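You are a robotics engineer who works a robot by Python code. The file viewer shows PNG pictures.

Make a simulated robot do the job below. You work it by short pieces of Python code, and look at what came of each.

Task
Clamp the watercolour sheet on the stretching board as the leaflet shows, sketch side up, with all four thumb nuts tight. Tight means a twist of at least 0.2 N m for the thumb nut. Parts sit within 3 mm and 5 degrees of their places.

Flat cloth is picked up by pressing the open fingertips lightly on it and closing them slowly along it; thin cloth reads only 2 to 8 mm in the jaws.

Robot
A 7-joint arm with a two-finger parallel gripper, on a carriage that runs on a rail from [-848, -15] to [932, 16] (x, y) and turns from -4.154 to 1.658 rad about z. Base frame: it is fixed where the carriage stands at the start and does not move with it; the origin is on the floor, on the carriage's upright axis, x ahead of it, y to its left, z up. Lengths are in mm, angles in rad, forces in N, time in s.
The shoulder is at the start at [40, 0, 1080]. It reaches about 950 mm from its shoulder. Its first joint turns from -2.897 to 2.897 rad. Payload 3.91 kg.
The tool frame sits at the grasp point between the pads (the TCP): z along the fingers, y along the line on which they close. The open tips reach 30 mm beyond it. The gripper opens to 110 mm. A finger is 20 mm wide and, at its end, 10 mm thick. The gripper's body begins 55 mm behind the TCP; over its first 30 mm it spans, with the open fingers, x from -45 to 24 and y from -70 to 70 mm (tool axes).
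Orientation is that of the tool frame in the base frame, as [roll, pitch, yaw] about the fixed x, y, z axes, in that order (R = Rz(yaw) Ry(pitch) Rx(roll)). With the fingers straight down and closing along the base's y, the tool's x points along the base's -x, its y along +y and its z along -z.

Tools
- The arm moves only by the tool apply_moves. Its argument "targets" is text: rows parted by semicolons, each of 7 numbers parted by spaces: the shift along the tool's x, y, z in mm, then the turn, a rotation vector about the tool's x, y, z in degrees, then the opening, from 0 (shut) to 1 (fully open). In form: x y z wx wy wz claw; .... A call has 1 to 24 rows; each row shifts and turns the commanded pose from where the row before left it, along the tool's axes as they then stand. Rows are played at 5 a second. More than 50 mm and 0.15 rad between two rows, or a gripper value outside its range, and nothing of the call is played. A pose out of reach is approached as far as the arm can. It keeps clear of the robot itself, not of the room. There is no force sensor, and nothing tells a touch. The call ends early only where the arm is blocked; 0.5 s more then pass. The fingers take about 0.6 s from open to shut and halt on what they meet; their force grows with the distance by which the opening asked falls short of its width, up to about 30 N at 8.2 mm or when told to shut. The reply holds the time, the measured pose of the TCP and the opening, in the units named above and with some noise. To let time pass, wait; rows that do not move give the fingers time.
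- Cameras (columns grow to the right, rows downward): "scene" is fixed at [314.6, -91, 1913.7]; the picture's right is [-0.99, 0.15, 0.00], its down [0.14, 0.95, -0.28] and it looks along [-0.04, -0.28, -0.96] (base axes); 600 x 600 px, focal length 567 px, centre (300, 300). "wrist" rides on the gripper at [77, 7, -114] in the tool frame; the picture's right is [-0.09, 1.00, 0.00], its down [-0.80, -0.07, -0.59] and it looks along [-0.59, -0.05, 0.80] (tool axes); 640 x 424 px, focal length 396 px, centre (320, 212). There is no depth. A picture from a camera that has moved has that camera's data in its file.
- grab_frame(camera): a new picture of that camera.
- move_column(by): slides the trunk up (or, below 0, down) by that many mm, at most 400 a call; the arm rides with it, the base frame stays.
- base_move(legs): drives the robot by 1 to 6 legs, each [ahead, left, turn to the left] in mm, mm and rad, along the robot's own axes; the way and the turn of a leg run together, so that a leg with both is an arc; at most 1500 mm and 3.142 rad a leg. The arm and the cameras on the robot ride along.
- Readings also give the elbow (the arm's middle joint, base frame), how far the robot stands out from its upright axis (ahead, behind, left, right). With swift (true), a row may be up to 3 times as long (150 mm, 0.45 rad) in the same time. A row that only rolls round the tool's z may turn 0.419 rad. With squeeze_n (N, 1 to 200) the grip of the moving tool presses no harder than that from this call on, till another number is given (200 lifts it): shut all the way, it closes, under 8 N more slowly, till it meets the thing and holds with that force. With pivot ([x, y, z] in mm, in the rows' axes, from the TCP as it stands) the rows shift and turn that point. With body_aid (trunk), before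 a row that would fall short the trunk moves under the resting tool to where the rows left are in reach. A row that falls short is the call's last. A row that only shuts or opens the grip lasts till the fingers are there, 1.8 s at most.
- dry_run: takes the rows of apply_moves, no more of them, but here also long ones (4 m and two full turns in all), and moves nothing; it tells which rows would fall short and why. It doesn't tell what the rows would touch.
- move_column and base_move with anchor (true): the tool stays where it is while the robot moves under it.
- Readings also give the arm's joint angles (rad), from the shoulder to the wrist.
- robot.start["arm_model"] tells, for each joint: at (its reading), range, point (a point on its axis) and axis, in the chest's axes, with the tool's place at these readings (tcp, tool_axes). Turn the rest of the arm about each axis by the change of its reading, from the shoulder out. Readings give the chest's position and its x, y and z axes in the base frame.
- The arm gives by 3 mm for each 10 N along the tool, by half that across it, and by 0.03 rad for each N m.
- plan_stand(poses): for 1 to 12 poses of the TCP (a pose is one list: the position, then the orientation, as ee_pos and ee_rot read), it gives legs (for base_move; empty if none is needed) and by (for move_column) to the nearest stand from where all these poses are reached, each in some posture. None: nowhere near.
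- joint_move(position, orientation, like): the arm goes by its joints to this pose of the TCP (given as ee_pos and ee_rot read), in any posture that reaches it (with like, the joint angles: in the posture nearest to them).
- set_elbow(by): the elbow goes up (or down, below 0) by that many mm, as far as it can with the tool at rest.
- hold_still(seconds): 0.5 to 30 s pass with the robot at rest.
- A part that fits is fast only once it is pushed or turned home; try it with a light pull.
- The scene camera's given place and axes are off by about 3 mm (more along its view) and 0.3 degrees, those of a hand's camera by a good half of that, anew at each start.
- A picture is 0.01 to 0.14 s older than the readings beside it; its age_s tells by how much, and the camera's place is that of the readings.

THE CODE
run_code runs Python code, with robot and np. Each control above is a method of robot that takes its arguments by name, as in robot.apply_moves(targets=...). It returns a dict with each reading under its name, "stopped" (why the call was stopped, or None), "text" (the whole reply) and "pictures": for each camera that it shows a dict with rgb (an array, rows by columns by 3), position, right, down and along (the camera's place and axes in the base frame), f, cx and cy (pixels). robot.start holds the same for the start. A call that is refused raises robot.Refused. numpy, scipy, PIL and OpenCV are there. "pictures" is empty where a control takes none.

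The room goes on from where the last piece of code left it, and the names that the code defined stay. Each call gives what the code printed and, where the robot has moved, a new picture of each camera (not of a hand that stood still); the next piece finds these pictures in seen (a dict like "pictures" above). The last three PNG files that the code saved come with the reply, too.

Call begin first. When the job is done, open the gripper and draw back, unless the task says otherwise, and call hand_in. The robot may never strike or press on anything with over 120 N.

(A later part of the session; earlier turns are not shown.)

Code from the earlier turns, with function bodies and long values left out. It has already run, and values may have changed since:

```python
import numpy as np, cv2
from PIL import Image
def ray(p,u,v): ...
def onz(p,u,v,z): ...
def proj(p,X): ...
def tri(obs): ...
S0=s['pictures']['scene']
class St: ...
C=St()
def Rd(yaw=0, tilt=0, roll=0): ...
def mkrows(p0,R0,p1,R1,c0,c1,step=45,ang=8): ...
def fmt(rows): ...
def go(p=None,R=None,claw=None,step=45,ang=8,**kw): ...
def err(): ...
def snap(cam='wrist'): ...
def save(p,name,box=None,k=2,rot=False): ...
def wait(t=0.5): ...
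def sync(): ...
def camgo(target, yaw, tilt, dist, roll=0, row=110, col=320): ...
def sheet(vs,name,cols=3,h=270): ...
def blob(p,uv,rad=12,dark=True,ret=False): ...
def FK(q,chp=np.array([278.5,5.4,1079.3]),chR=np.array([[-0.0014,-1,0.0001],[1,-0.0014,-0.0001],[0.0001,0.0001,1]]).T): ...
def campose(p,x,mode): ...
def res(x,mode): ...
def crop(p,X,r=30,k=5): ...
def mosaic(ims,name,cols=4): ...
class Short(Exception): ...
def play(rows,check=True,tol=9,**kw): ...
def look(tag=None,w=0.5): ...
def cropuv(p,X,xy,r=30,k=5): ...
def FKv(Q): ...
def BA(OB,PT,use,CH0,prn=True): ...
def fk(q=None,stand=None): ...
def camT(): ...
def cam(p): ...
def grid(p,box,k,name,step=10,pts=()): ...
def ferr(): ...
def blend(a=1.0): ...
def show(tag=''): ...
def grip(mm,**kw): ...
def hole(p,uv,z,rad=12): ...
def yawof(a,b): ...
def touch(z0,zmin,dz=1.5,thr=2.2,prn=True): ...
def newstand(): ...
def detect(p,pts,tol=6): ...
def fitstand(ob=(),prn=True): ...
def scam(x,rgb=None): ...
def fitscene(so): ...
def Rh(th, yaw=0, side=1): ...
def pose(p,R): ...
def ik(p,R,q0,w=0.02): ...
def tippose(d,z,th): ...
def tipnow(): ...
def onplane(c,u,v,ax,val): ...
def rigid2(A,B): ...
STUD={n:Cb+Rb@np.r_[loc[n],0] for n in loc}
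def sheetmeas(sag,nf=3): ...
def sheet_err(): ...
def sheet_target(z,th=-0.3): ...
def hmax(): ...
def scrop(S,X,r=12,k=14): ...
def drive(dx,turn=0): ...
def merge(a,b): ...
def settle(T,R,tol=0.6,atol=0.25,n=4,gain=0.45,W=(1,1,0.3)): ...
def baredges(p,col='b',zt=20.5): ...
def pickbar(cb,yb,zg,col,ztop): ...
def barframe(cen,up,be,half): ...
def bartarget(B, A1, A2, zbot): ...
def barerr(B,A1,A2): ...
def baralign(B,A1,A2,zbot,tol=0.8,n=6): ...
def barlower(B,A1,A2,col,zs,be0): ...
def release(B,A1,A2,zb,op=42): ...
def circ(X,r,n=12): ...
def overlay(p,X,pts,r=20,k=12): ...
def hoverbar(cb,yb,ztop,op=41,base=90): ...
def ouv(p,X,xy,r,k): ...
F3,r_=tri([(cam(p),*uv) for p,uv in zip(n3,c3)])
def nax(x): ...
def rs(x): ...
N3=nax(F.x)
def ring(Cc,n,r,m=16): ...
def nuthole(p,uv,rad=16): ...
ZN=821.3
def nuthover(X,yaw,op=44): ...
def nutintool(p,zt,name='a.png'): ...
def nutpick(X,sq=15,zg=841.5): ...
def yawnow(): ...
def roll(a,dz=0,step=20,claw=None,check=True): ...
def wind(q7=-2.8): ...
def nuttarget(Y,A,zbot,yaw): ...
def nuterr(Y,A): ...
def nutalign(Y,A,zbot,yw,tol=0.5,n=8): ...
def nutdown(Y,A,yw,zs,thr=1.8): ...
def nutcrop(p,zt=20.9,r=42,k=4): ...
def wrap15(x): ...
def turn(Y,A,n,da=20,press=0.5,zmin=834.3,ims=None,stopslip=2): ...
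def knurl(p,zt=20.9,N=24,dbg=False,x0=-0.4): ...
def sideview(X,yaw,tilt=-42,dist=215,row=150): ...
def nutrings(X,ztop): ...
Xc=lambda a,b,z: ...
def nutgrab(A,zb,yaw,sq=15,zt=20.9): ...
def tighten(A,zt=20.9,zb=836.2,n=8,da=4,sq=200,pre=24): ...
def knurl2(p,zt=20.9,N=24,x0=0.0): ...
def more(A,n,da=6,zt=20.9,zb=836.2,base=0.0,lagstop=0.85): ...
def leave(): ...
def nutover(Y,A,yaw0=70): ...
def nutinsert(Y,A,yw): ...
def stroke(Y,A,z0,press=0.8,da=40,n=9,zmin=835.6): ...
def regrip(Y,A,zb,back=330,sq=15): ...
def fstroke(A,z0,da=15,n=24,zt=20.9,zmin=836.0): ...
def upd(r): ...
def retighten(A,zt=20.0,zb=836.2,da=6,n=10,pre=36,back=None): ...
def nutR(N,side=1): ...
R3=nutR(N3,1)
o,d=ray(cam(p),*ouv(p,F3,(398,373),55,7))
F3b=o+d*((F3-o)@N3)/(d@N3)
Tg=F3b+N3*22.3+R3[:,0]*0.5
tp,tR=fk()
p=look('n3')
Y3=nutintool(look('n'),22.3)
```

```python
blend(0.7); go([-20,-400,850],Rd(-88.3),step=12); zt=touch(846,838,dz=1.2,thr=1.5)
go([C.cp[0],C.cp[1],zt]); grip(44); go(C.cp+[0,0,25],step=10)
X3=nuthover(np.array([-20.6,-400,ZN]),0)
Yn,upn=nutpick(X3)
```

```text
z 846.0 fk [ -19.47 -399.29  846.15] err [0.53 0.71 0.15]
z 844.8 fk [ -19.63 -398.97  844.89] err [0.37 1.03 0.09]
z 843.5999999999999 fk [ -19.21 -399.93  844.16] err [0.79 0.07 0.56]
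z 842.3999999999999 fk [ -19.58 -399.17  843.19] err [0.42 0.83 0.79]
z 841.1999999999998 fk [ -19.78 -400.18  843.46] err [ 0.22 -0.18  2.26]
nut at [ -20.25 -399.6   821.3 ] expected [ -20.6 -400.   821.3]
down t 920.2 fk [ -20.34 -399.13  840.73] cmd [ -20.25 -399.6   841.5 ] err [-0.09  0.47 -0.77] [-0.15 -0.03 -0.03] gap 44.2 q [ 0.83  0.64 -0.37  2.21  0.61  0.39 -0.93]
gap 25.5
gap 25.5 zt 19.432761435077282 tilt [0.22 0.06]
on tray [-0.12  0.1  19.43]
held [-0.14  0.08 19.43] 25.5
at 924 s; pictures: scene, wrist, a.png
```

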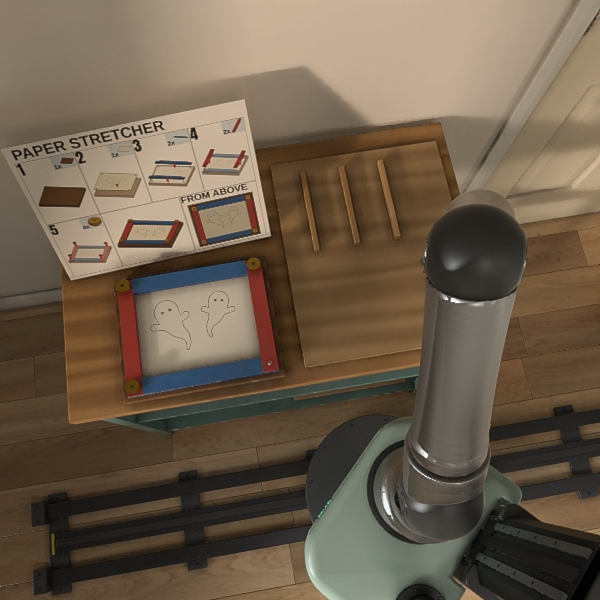

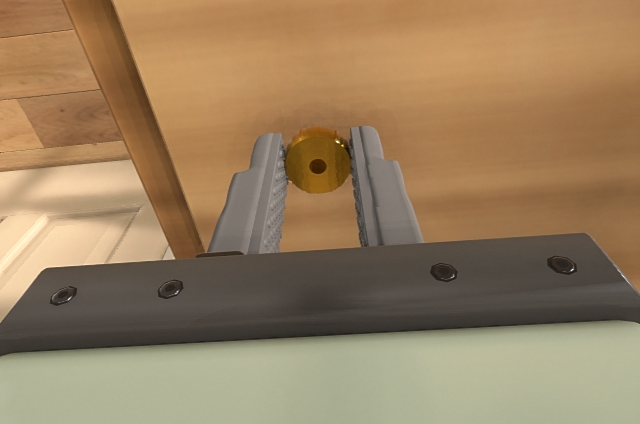

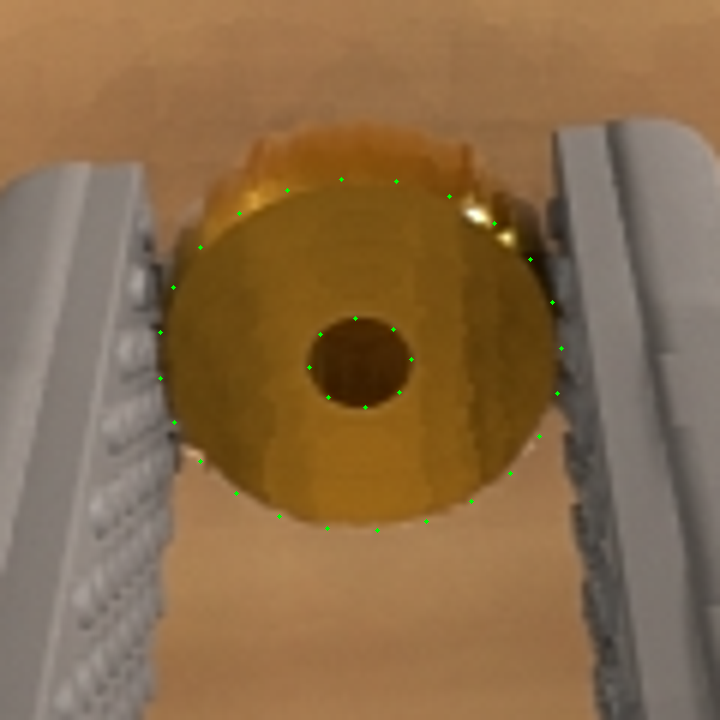

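```python
go(C.cp+[0,0,60]); go([200,-400,935],Rd(40))
A=STUD['FL']
yw=nutover(Yn,A)
```

```text
t 929.5 fk [ 336.79 -288.56  936.5 ] cmd [ 337.52 -289.01  935.  ] err [-0.73  0.45  1.5 ] [-0.18 -0.49  0.08] gap 25.5 q [ 0.38  0.27  0.31  2.4  -0.17  0.48 -2.65]
-160.2250594028685 ["joints allow a turn about the tool's z of: [6.283, -1.222]"]
[ -0.49   0.38 876.57] [-0.1   0.09 19.43]
at 931 s; pictures: scene, wrist, b.png
```

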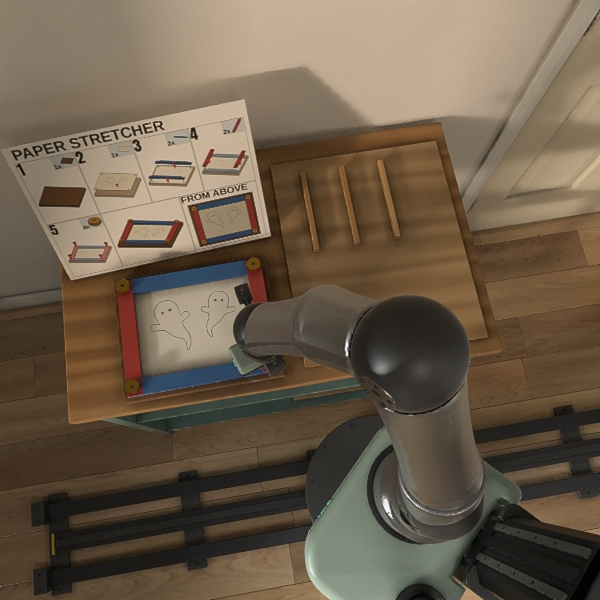

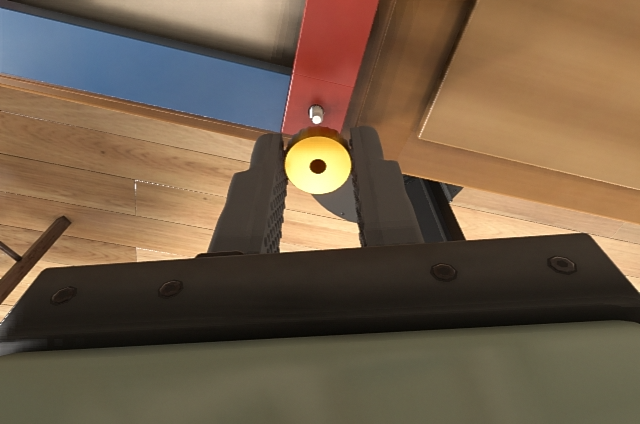

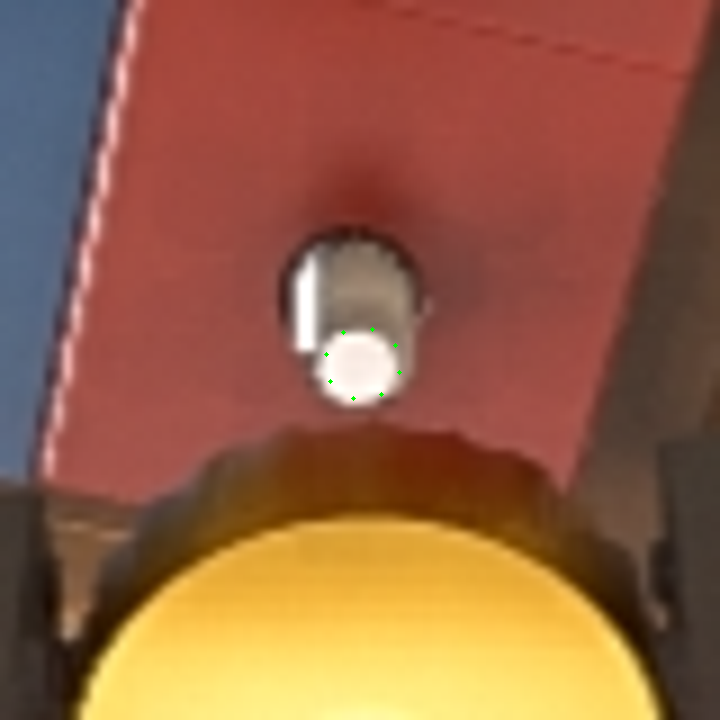

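```python
e=nutinsert(Yn,A,yw)
```

```text
[  0.13  -0.16 849.65] [-0.08 -0.25  0.06]
847.3 [  0.19   1.09 847.59] ez 0.3
845.8 [ -0.24   0.46 846.85] ez 1.0
844.3 [ -0.48   0.9  844.43] ez 0.1
842.8 [ -0.2    0.88 843.39] ez 0.6
841.3 [ -0.12  -0.45 841.89] ez 0.6
840 [  0.52   0.11 840.51] ez 0.5
838.8 [  0.47   0.06 840.51] ez 1.7
[ 0.09  0.06 19.43]
at 936 s; pictures: scene, wrist, a.png
```

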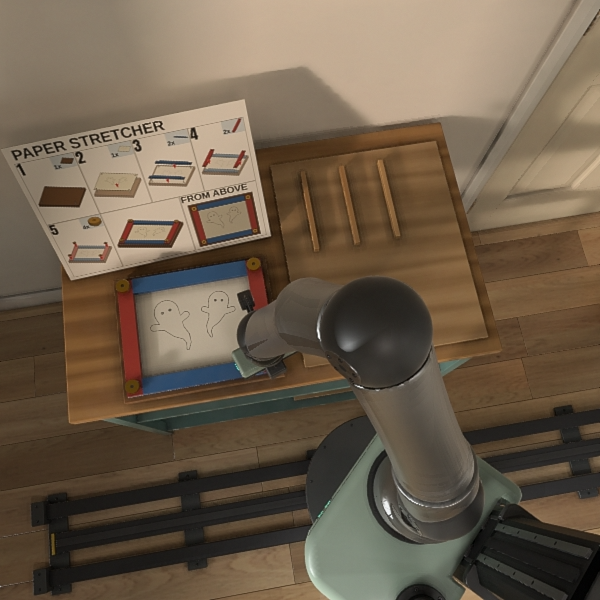

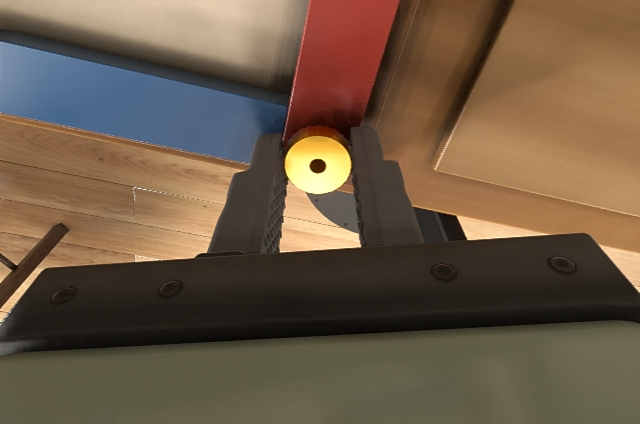

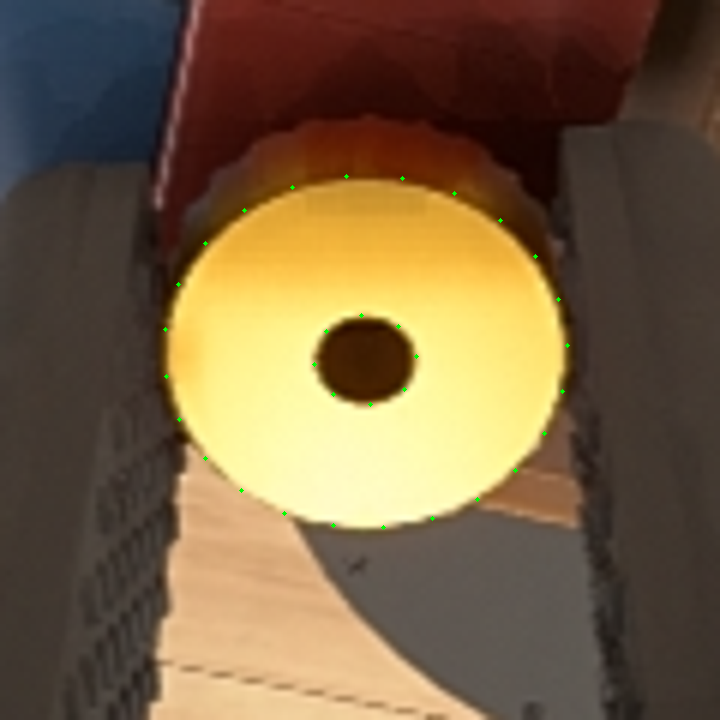

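```python
z=840.2; Y=Yn; total=0
for k in range(4):
    t=stroke(Y,A,z,press=1.0 if k==0 else 0.4); total+=t; z-=t/360
    if t<320: break
    Y=regrip(Y,A,max(z,836.2)-0.6,back=t,sq=200 if k==3 else 15)
print(total,z)
```

```text
turned 360 z [840.3 840.1 839.6 839.7 839.4 839.4 839.9 840.  838.4] lag [ 0.03 -0.   -0.13  0.06 -0.03  0.02  0.02  0.02 -0.  ] gap [25.5, 25.5, 25.5, 25.5, 25.5, 25.5, 25.5, 25.5, 25.5] q7 2.334
regrip [  0.27  -0.08 839.59] gap 25.7 q7 -2.55 [ 0.08 -0.15 -0.1 ]
turned 360 z [839.  838.9 839.3 839.3 839.3 839.  838.7 837.9 838.2] lag [-0.07 -0.05  0.03 -0.37  0.06 -0.06 -0.03 -0.25 -0.11] gap [25.7, 25.7, 25.7, 25.7, 25.7, 25.7, 25.7, 25.7, 25.7] q7 2.334
regrip [  0.06   0.34 837.91] gap 25.8 q7 -2.566 [ 0.11 -0.02  0.24]
turned 360 z [837.9 837.2 837.4 837.8 837.7 838.1 837.4 836.3 838.2] lag [ 0.07 -0.05 -0.4  -0.12 -0.   -0.19  0.05 -0.13  0.  ] gap [25.8, 25.8, 25.8, 25.8, 25.8, 25.8, 25.8, 25.8, 25.8] q7 2.337
regrip [ -0.06  -0.09 836.5 ] gap 25.5 q7 -2.587 [ 0.07 -0.08  0.2 ]
turned 360 z [836.5 835.9 835.9 836.5 835.8 835.4 835.3 836.4 836.4] lag [-0.    0.04  0.04  0.29  0.19  0.06  0.04  0.32  0.08] gap [25.5, 25.5, 25.5, 25.5, 25.5, 25.5, 25.5, 25.5, 25.5] q7 2.33
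regrip [  1.82   0.56 835.56] gap 25.2 q7 -2.59 [ 0.15 -0.07  0.37]
1440 836.2
at 1018 s; pictures: scene, wrist
```

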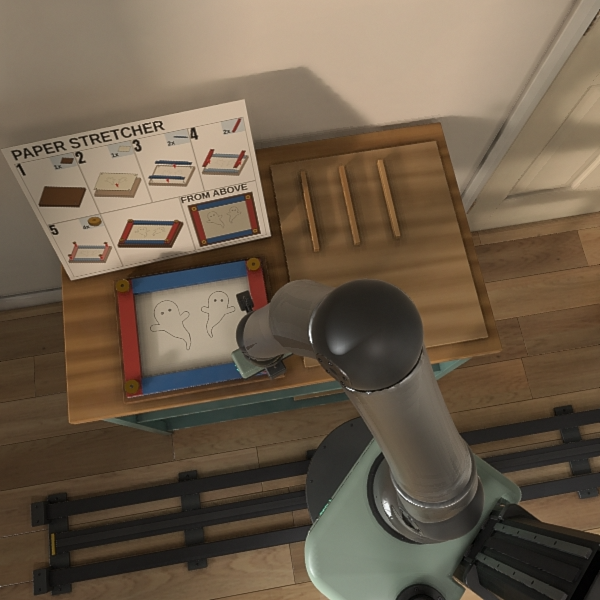

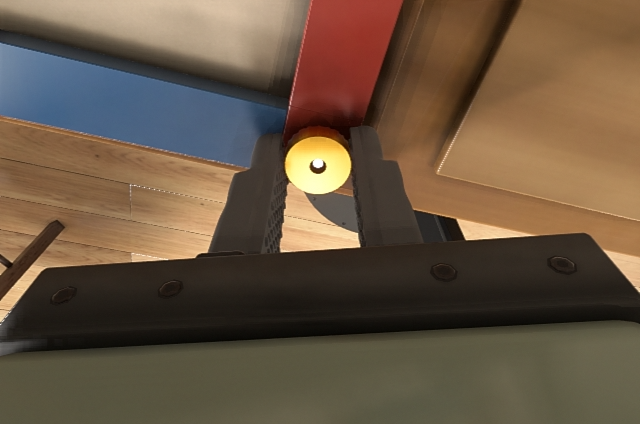

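```python
t,why=fstroke(A,835.8,da=10,n=30,zmin=835.6)
```

```text
gap changed 120 q7 -1.216
lag [0.41 0.66 0.8  0.61 0.82 0.62 0.71 0.52 0.71 0.86 1.01 0.28]
gap [25.2 25.2 25.2 25.2 25.2 25.2 25.2 25.2 25.2 25.3 25.3 25.9]
z [835.4 835.5 835.2 835.4 834.9 835.2 835.1 834.5 834.6 834.8 835.  834.5]
side [1.6 1.  1.4 0.7 1.  1.2 0.5 0.4 0.6 0.5 0.3 0.8]
at 1027 s; pictures: scene, wrist, a.png
```

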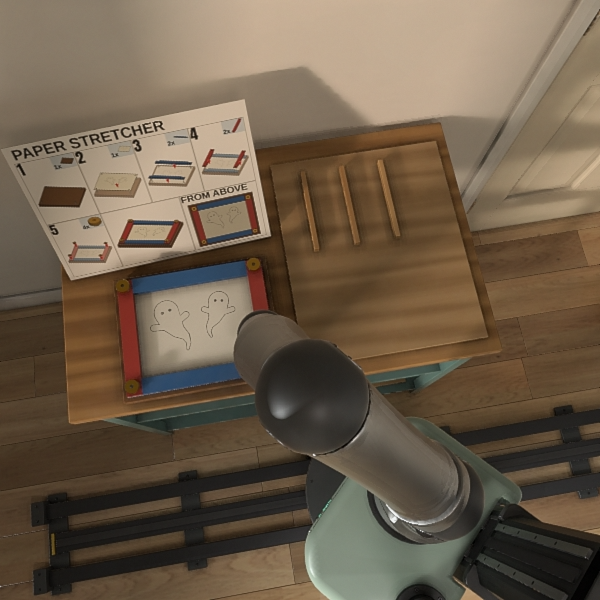

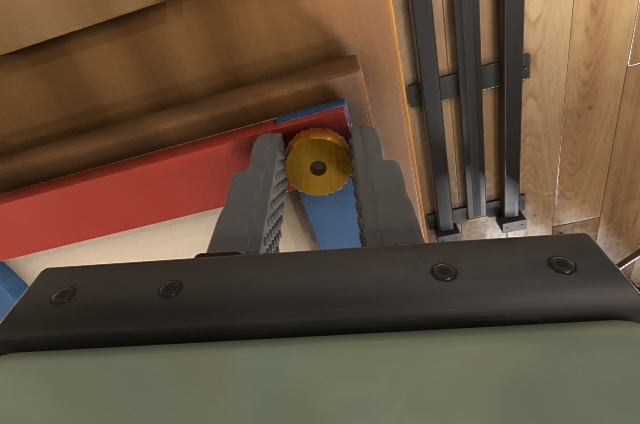

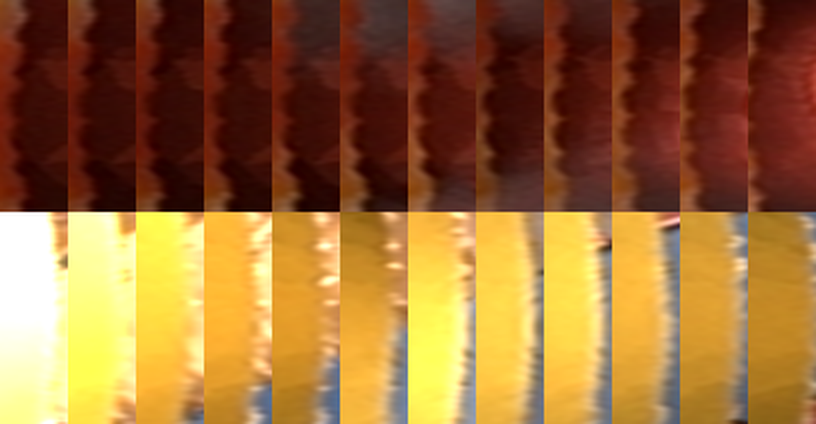

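```python
def check(A,yaw,zt=20.0,zb=836.2,da=3,n=14,pre=24):
    Y0=np.array([0,0,zt]); T,R=nuttarget(Y0,A,zb,yaw)
    go(T+[0,0,70],R,claw=44/110); blend(0.7); go(T+[0,0,10],R,step=15); blend(0.4); go(T,R); free=[]
    for i in range(pre//da):
        T,R=nuttarget(Y0,A,zb,yawnow()-da); go(T,R); e=ferr(); free.append(e[1][2]); C.cp=C.cp+0.25*e[0]
    for i in range(3):
        if np.linalg.norm(nuterr(Y0,A)[:2])<0.7: break
        e=ferr()[0]; C.cp=C.cp+0.35*e; go(T,R)
    grip(0,squeeze_n=200); wait(); g0=C.gap; b=np.mean(free); out=[]; p=look('n',w=0); ims=[np.clip(knurl2(p,zt)[1]*1.6,0,255).astype(np.uint8)]; ns=0
    for i in range(n):
        T,R=nuttarget(Y0,A,zb,yawnow()-da); go(T,R); e=nuterr(Y0,A); out.append([ferr()[1][2]-b,C.gap,np.hypot(*e[:2])]); p=look('n',w=0); ims.append(np.clip(knurl2(p,zt)[1]*1.6,0,255).astype(np.uint8))
        if abs(C.gap-g0)>0.35 or out[-1][2]>2.2: break
    out=np.array(out); print('free',np.round(np.array(free)-b,2),'g0',g0); print('gap',out[:,1],'side',out[:,2]); print('N m',np.radians(out[:,0])/0.03)
    grip(44); go(C.cp+[0,0,30],step=10); go(C.cp+[0,0,40]); return np.hstack(ims)
leave()
IM={}
for n,yaw in [('BL',110),('FR',110),('BR',110),('FL',110)]:
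    print(n); IM[n]=check(STUD[n]+([0.4,0.2,0] if n=='BR' else 0),yaw)
W=max(a.shape[1] for a in IM.values()); save(np.vstack([np.pad(a,((0,6),(0,W-a.shape[1]),(0,0))) for a in IM.values()]),'a.png',k=1.8)
```

```text
yaw 80.1138686826271 [-0.41  0.26 -0.55  2.38  0.27  0.55 -0.99]
BL
free [-0.06  0.12  0.19 -0.19  0.12  0.18 -0.26 -0.09] g0 25.4
gap [25.5 25.5 25.5 26. ] side [0.2  1.03 1.21 1.03]
N m [0.26 0.51 0.42 0.39]
FR
free [-0.1  -0.18  0.14  0.16  0.02 -0.3   0.17  0.09] g0 25.7
gap [25.7 25.7 25.2] side [0.62 0.55 0.42]
N m [0.08 0.22 0.36]
BR
free [ 0.06  0.07 -0.26 -0.01  0.03 -0.14  0.15  0.1 ] g0 25.9
gap [25.9 25.7 25.3] side [0.03 0.45 0.77]
N m [0.19 0.19 0.18]
FL
free [ 0.18  0.11 -0.09 -0.26  0.01  0.08 -0.13  0.1 ] g0 25.6
gap [26.1] side [0.33]
N m [0.33]
at 1081 s; pictures: scene, wrist, a.png
```

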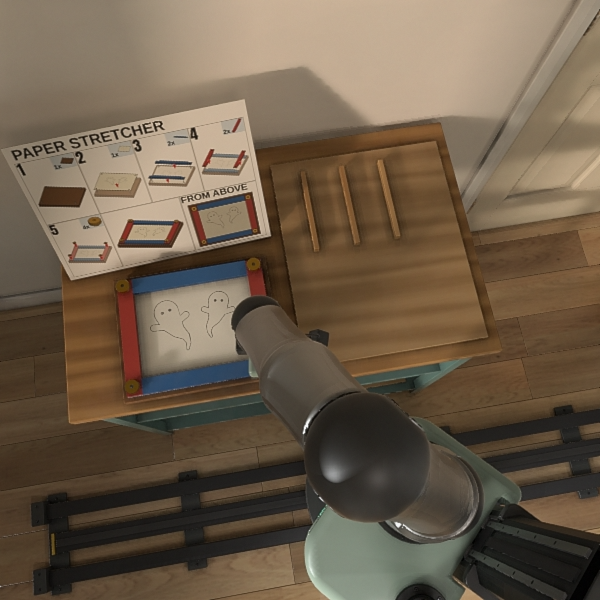

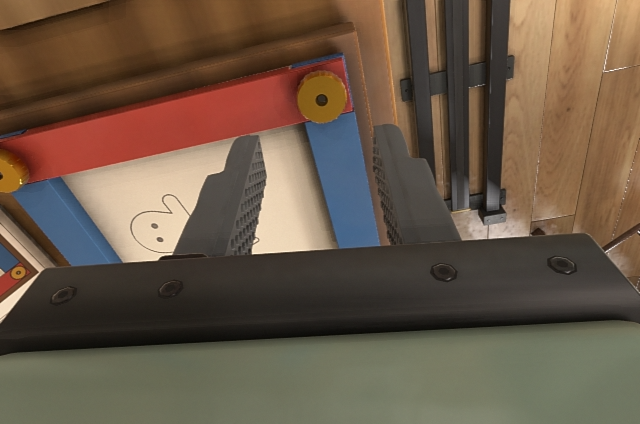

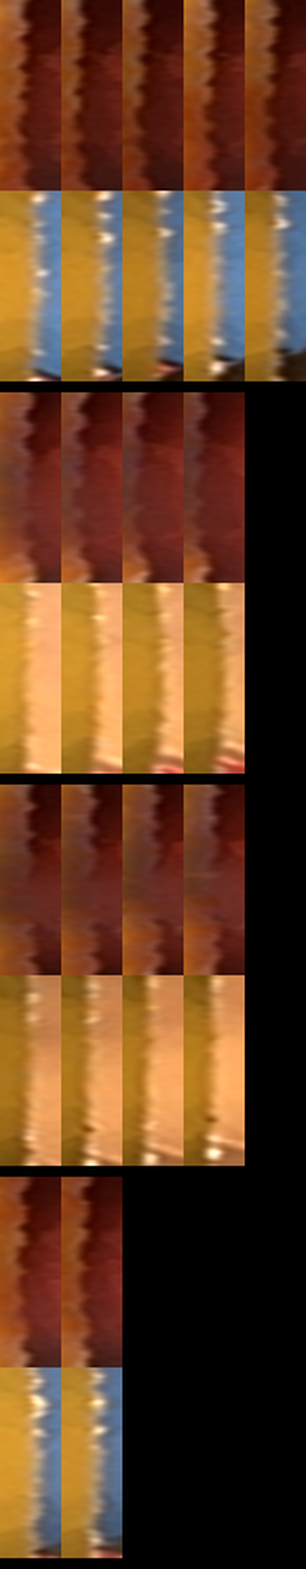

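```python
def check2(A,yaw,zt=20.0,zb=836.2,da=3,n=20,pre=36):
    Y0=np.array([0,0,zt]); T,R=nuttarget(Y0,A,zb,yaw)
    go(T+[0,0,70],R,claw=44/110); blend(0.7); go(T+[0,0,10],R,step=15); blend(0.4); go(T,R); free=[]
    for i in range(pre//da):
        T,R=nuttarget(Y0,A,zb,yawnow()-da); go(T,R); e=ferr(); free.append(e[1][2]); C.cp=C.cp+0.2*e[0]
    for i in range(3):
        if np.linalg.norm(nuterr(Y0,A)[:2])<0.7: break
        e=ferr()[0]; C.cp=C.cp+0.35*e; go(T,R)
    grip(0,squeeze_n=200); wait(); g0=C.gap; b=np.mean(free); out=[]; ims=[nutcrop(look('n',w=0),k=2)]
    for i in range(n):
        T,R=nuttarget(Y0,A,zb,yawnow()-da); go(T,R); e=nuterr(Y0,A); out.append([ferr()[1][2]-b,C.gap,np.hypot(*e[:2])])
        if i%2: ims.append(nutcrop(look('n',w=0),k=2))
        if out[-1][2]>2.5 or C.gap<24.3: break
    out=np.array(out); tq=np.radians(out[:,0])/0.03
    print('free sd %.2f N m'%(np.radians(np.std(free))/0.03),'g0',g0); print('gap',out[:,1]); print('side',out[:,2].round(1)); print('N m',tq,'mean %.2f'%tq.mean())
    grip(44); go(C.cp+[0,0,30],step=10); go(C.cp+[0,0,40]); return np.hstack(ims)
IM={}
for n,yaw in [('FL',125),('BR',125),('FR',125),('BL',125)]:
    print(n); IM[n]=check2(STUD[n]+([0.4,0.2,0] if n=='BR' else 0),yaw)
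W=max(a.shape[1] for a in IM.values()); save(np.vstack([np.pad(a,((0,6),(0,W-a.shape[1]),(0,0))) for a in IM.values()]),'a.png',k=1)
```

```text
FL
free sd 0.08 N m g0 25.6
gap [25.8 26.1 26.2 26.2 26.2 26.1 25.8 25.4 25.5 25.4 25.5 25.7 25.7 25.5 25.9 26.  26.  26.  25.9 25.6]
side [1.1 1.1 0.9 1.5 1.1 1.1 1.2 1.4 0.7 0.7 0.7 0.5 1.2 0.9 0.6 0.5 0.7 1.1 0.5 0.8]
N m [0.58 0.27 0.29 0.18 0.29 0.15 0.21 0.28 0.27 0.26 0.59 0.47 0.59 0.48 0.43 0.25 0.12 0.24 0.1  0.16] mean 0.31
BR
free sd 0.06 N m g0 25.6
gap [25.6 25.6 25.5 25.5 25.5 25.  25.  25.4 25.7 25.9 26.  26.  26.  25.9 25.5 25.5 25.6 25.6 25.3 25.6]
side [0.5 1.2 1.1 1.1 0.7 0.5 0.3 0.5 0.5 0.7 1.1 0.8 0.9 0.6 1.2 1.5 0.5 0.9 0.5 0.3]
N m [0.22 0.14 0.23 0.15 0.2  0.32 0.25 0.44 0.38 0.34 0.1  0.18 0.23 0.26 0.18 0.21 0.28 0.18 0.39 0.38] mean 0.25
FR
free sd 0.06 N m g0 25.9
gap [25.6 25.5 25.7 25.1 25.1 25.7 25.8 25.8 25.8 26.2 26.1 26.  25.6 25.3 25.3 25.3 25.8 25.8 25.9 25.9]
side [0.6 0.5 0.3 0.5 0.8 0.8 1.2 0.5 0.1 0.7 0.7 0.8 0.8 0.5 0.3 1.  1.2 0.3 0.2 1. ]
N m [ 0.29  0.13  0.31  0.32  0.37  0.44  0.45  0.35  0.12  0.27  0.29  0.39 -0.13  0.09  0.41  0.5   0.47  0.45  0.43  0.24] mean 0.31
BL
free sd 0.10 N m g0 25.3
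gap [25.3 25.5 25.5 25.7 25.3 25.7 25.7 25.7 25.7 25.9 25.6 25.2 25.3 25.3 25.5 25.6 26.  26.2 25.9 25.9]
side [0.3 1.  0.2 0.7 1.6 1.4 1.1 0.7 1.5 0.3 0.7 0.7 1.  0.9 0.6 1.  1.  0.2 0.5 0.2]
N m [0.24 0.31 0.41 0.53 0.5  0.41 0.28 0.1  0.27 0.09 0.12 0.1  0.32 0.41 0.52 0.39 0.44 0.31 0.22 0.29] mean 0.31
at 1181 s; pictures: scene, wrist, a.png
```

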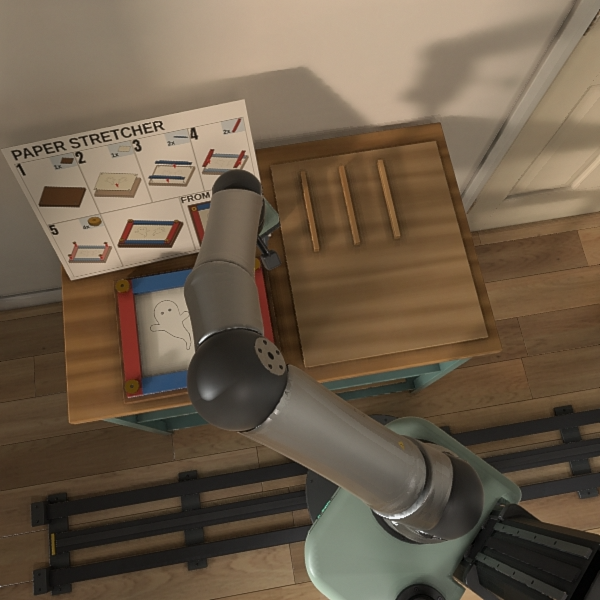

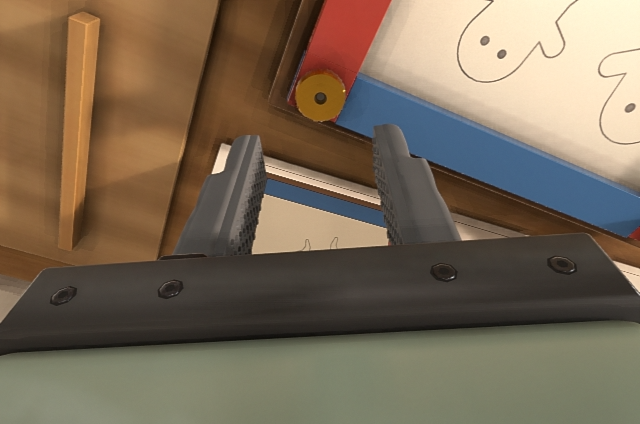

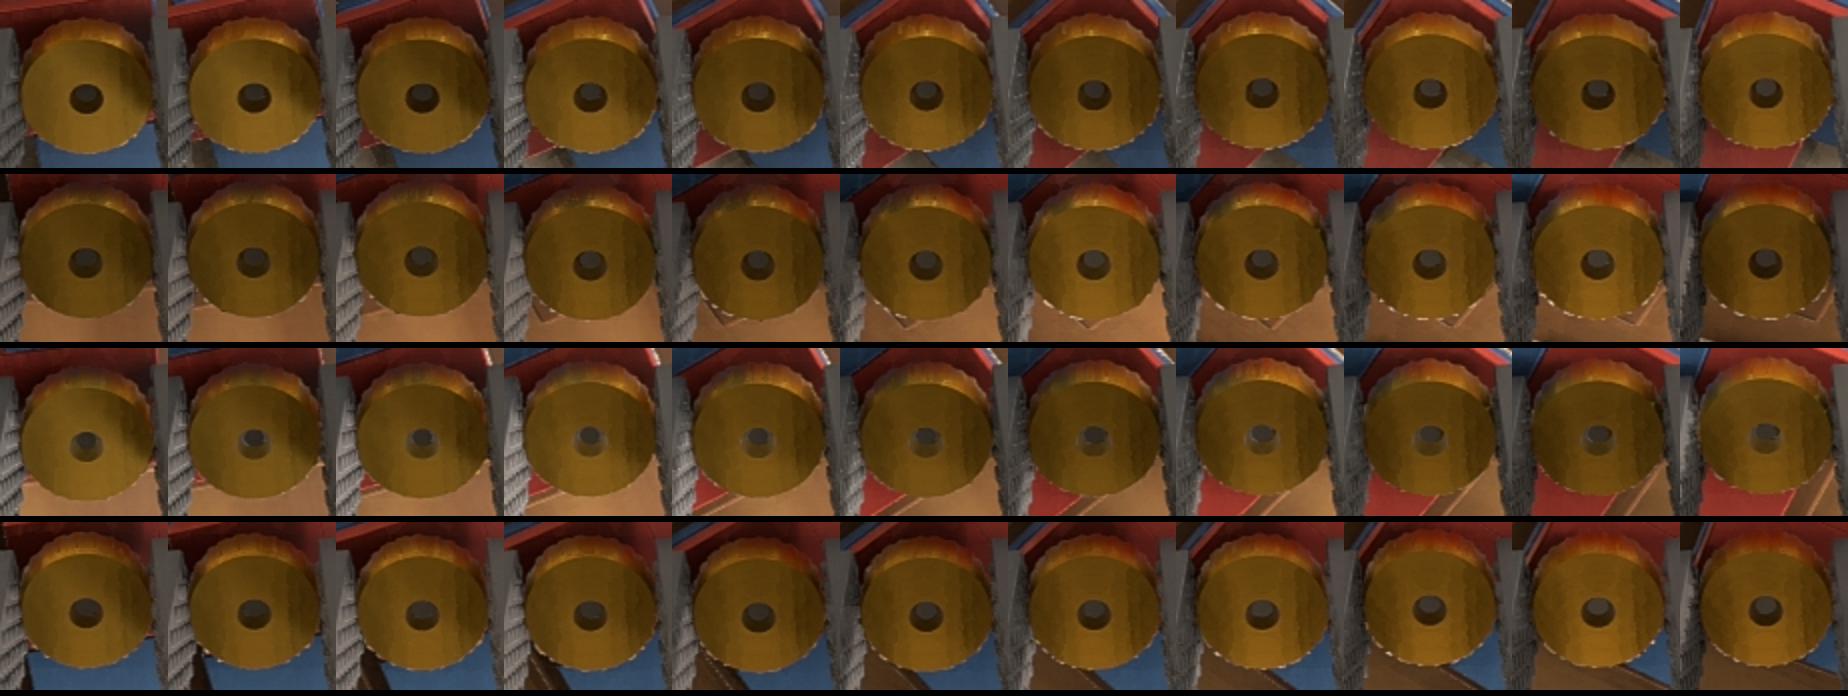

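```python
ims=[]
for n,yaw,tilt in [('BL',45,-35),('BR',20,-35),('FR',60,-30),('FL',100,-10)]:
    X=STUD[n]
    try:
        T,R=camgo(X-[0,0,6],yaw,tilt,235,row=140); go(T+[0,0,35],R,claw=1); go(T,R); p=look('final'); print(n,T)
        ims.append(overlay(p,X-[0,0,6],circ([X[0],X[1],850.2],13,16),r=60,k=6)); go(C.cp+[0,0,35])
    except Short as e: print(n,e)
mosaic(ims,'a.png',cols=2)
```

```text
BL [ 290.89 -432.31  904.95]
BR [ 579.62 -408.2   904.95]
FR [ 537.37 -243.46  911.42]
FL [ 294.96 -293.39  931.48]
at 1195 s; pictures: scene, wrist, a.png
```

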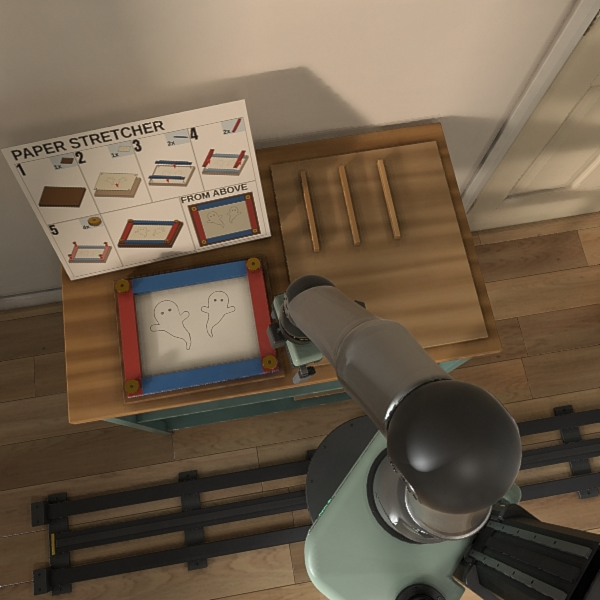

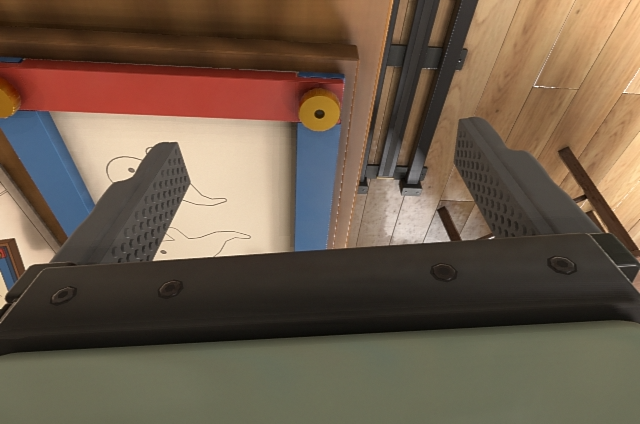

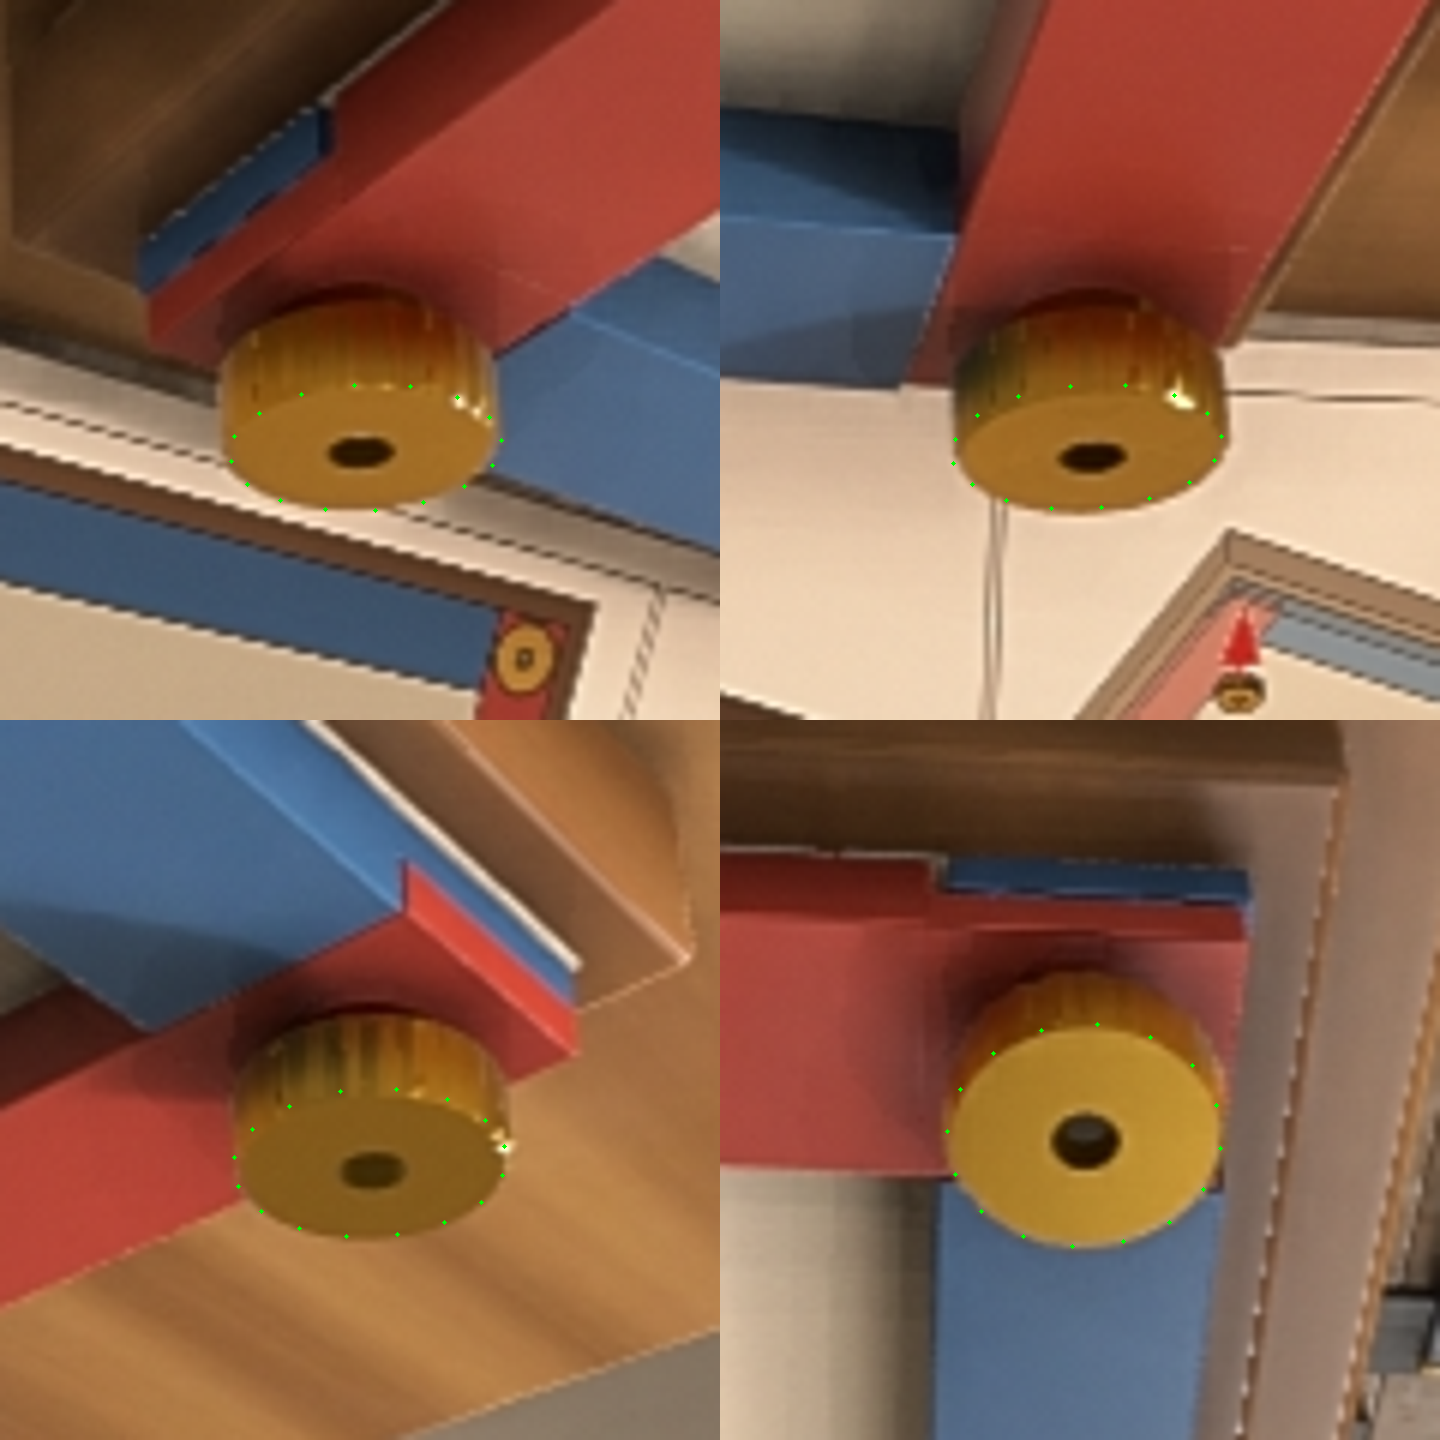

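```python
go(C.cp+[0,-40,80],Rd(60),claw=1); go([0,-400,1120],Rd(0),squeeze_n=200); wait(2); show()
Sx=snap('scene'); save(np.hstack([S0['rgb'][90:430,0:520],Sx['rgb'][90:430,0:520]]),'a.png',k=1.8)
save(Sx,'b.png',(100,185,300,410),5)
```

```text
t 1200.9 fk [   0.58 -399.12 1119.25] cmd [   0. -400. 1120.] err [ 0.58  0.88 -0.75] [-0.   -0.18 -0.22] gap 110.0 q [-0.03  0.13 -1.21  2.01  0.14  1.09 -0.46]
at 1201 s; pictures: scene, wrist, a.png, b.png
```

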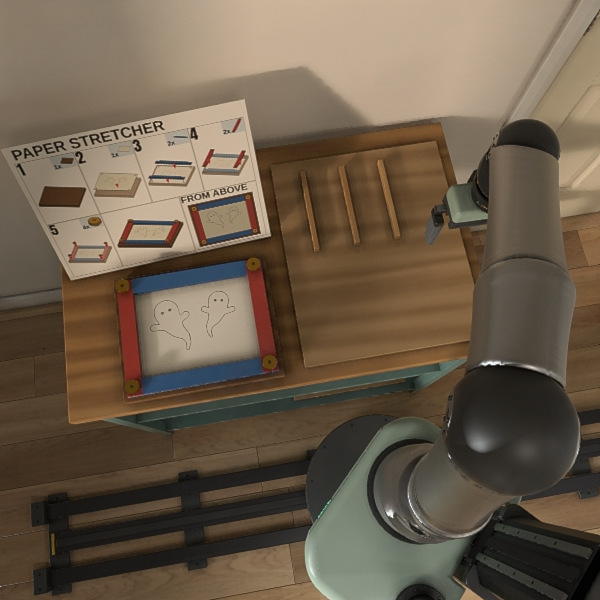

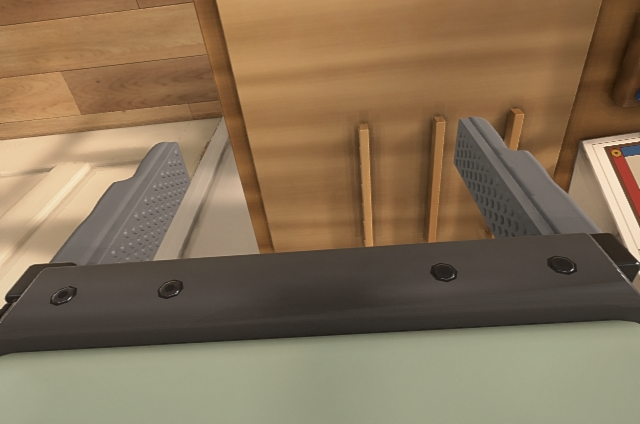

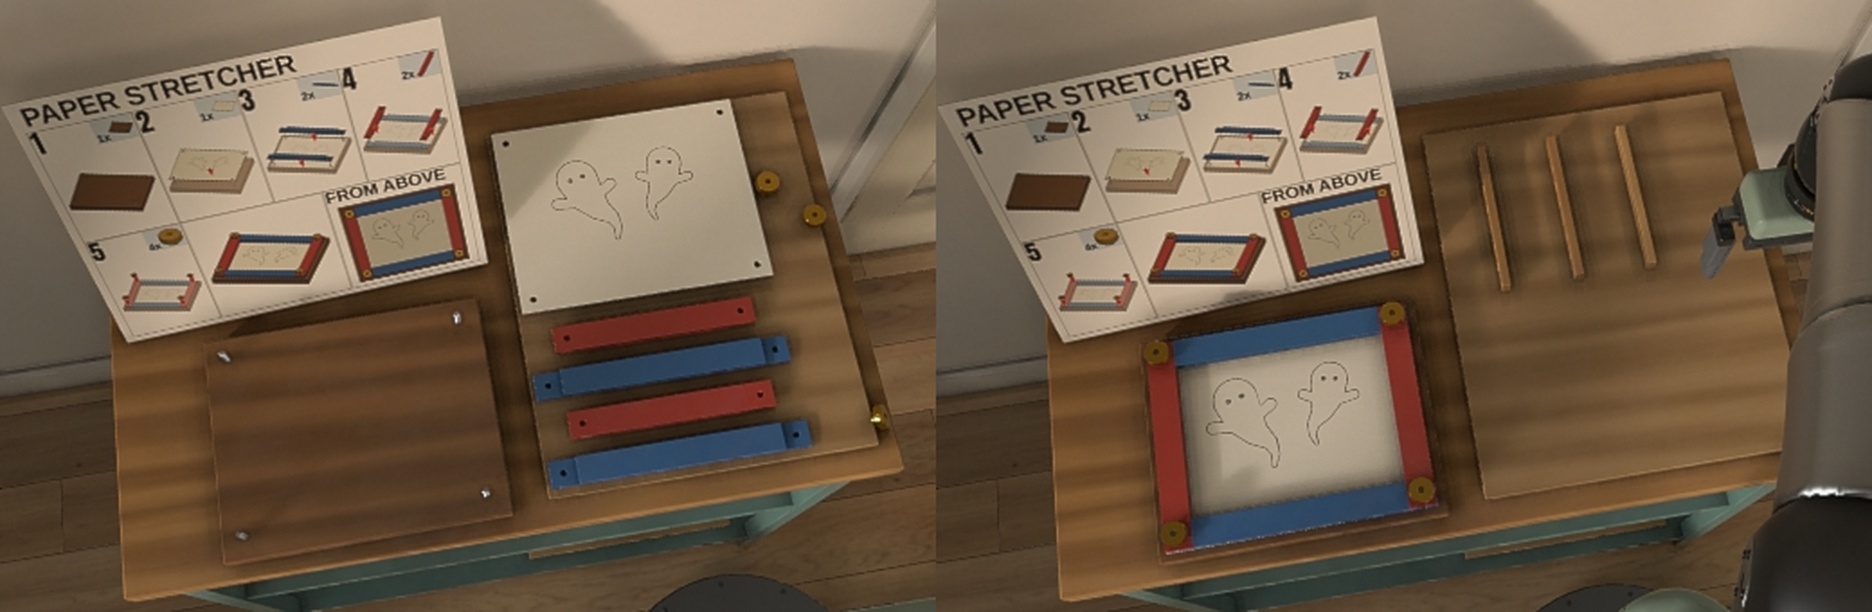

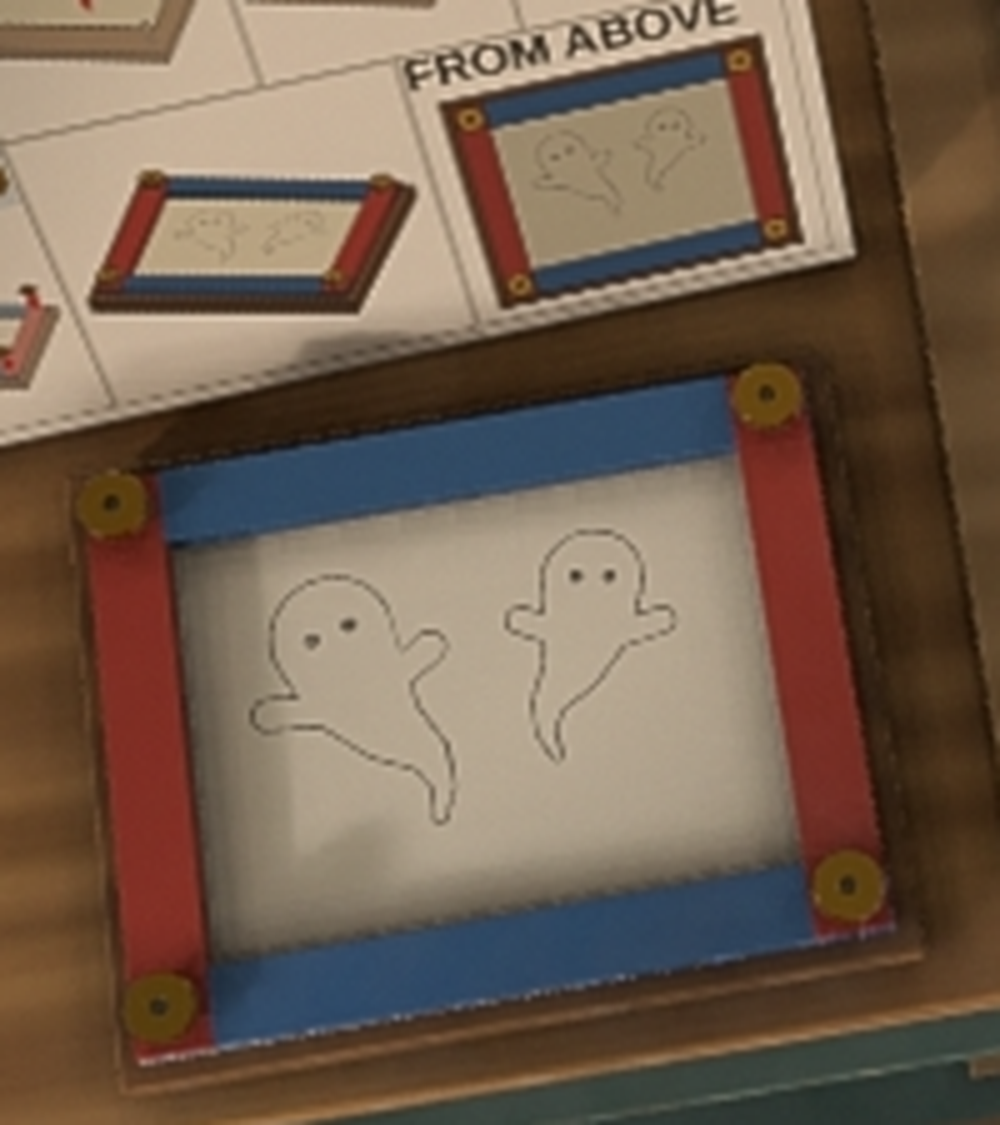

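Request:
hand_in()

```text
Handed in.
```

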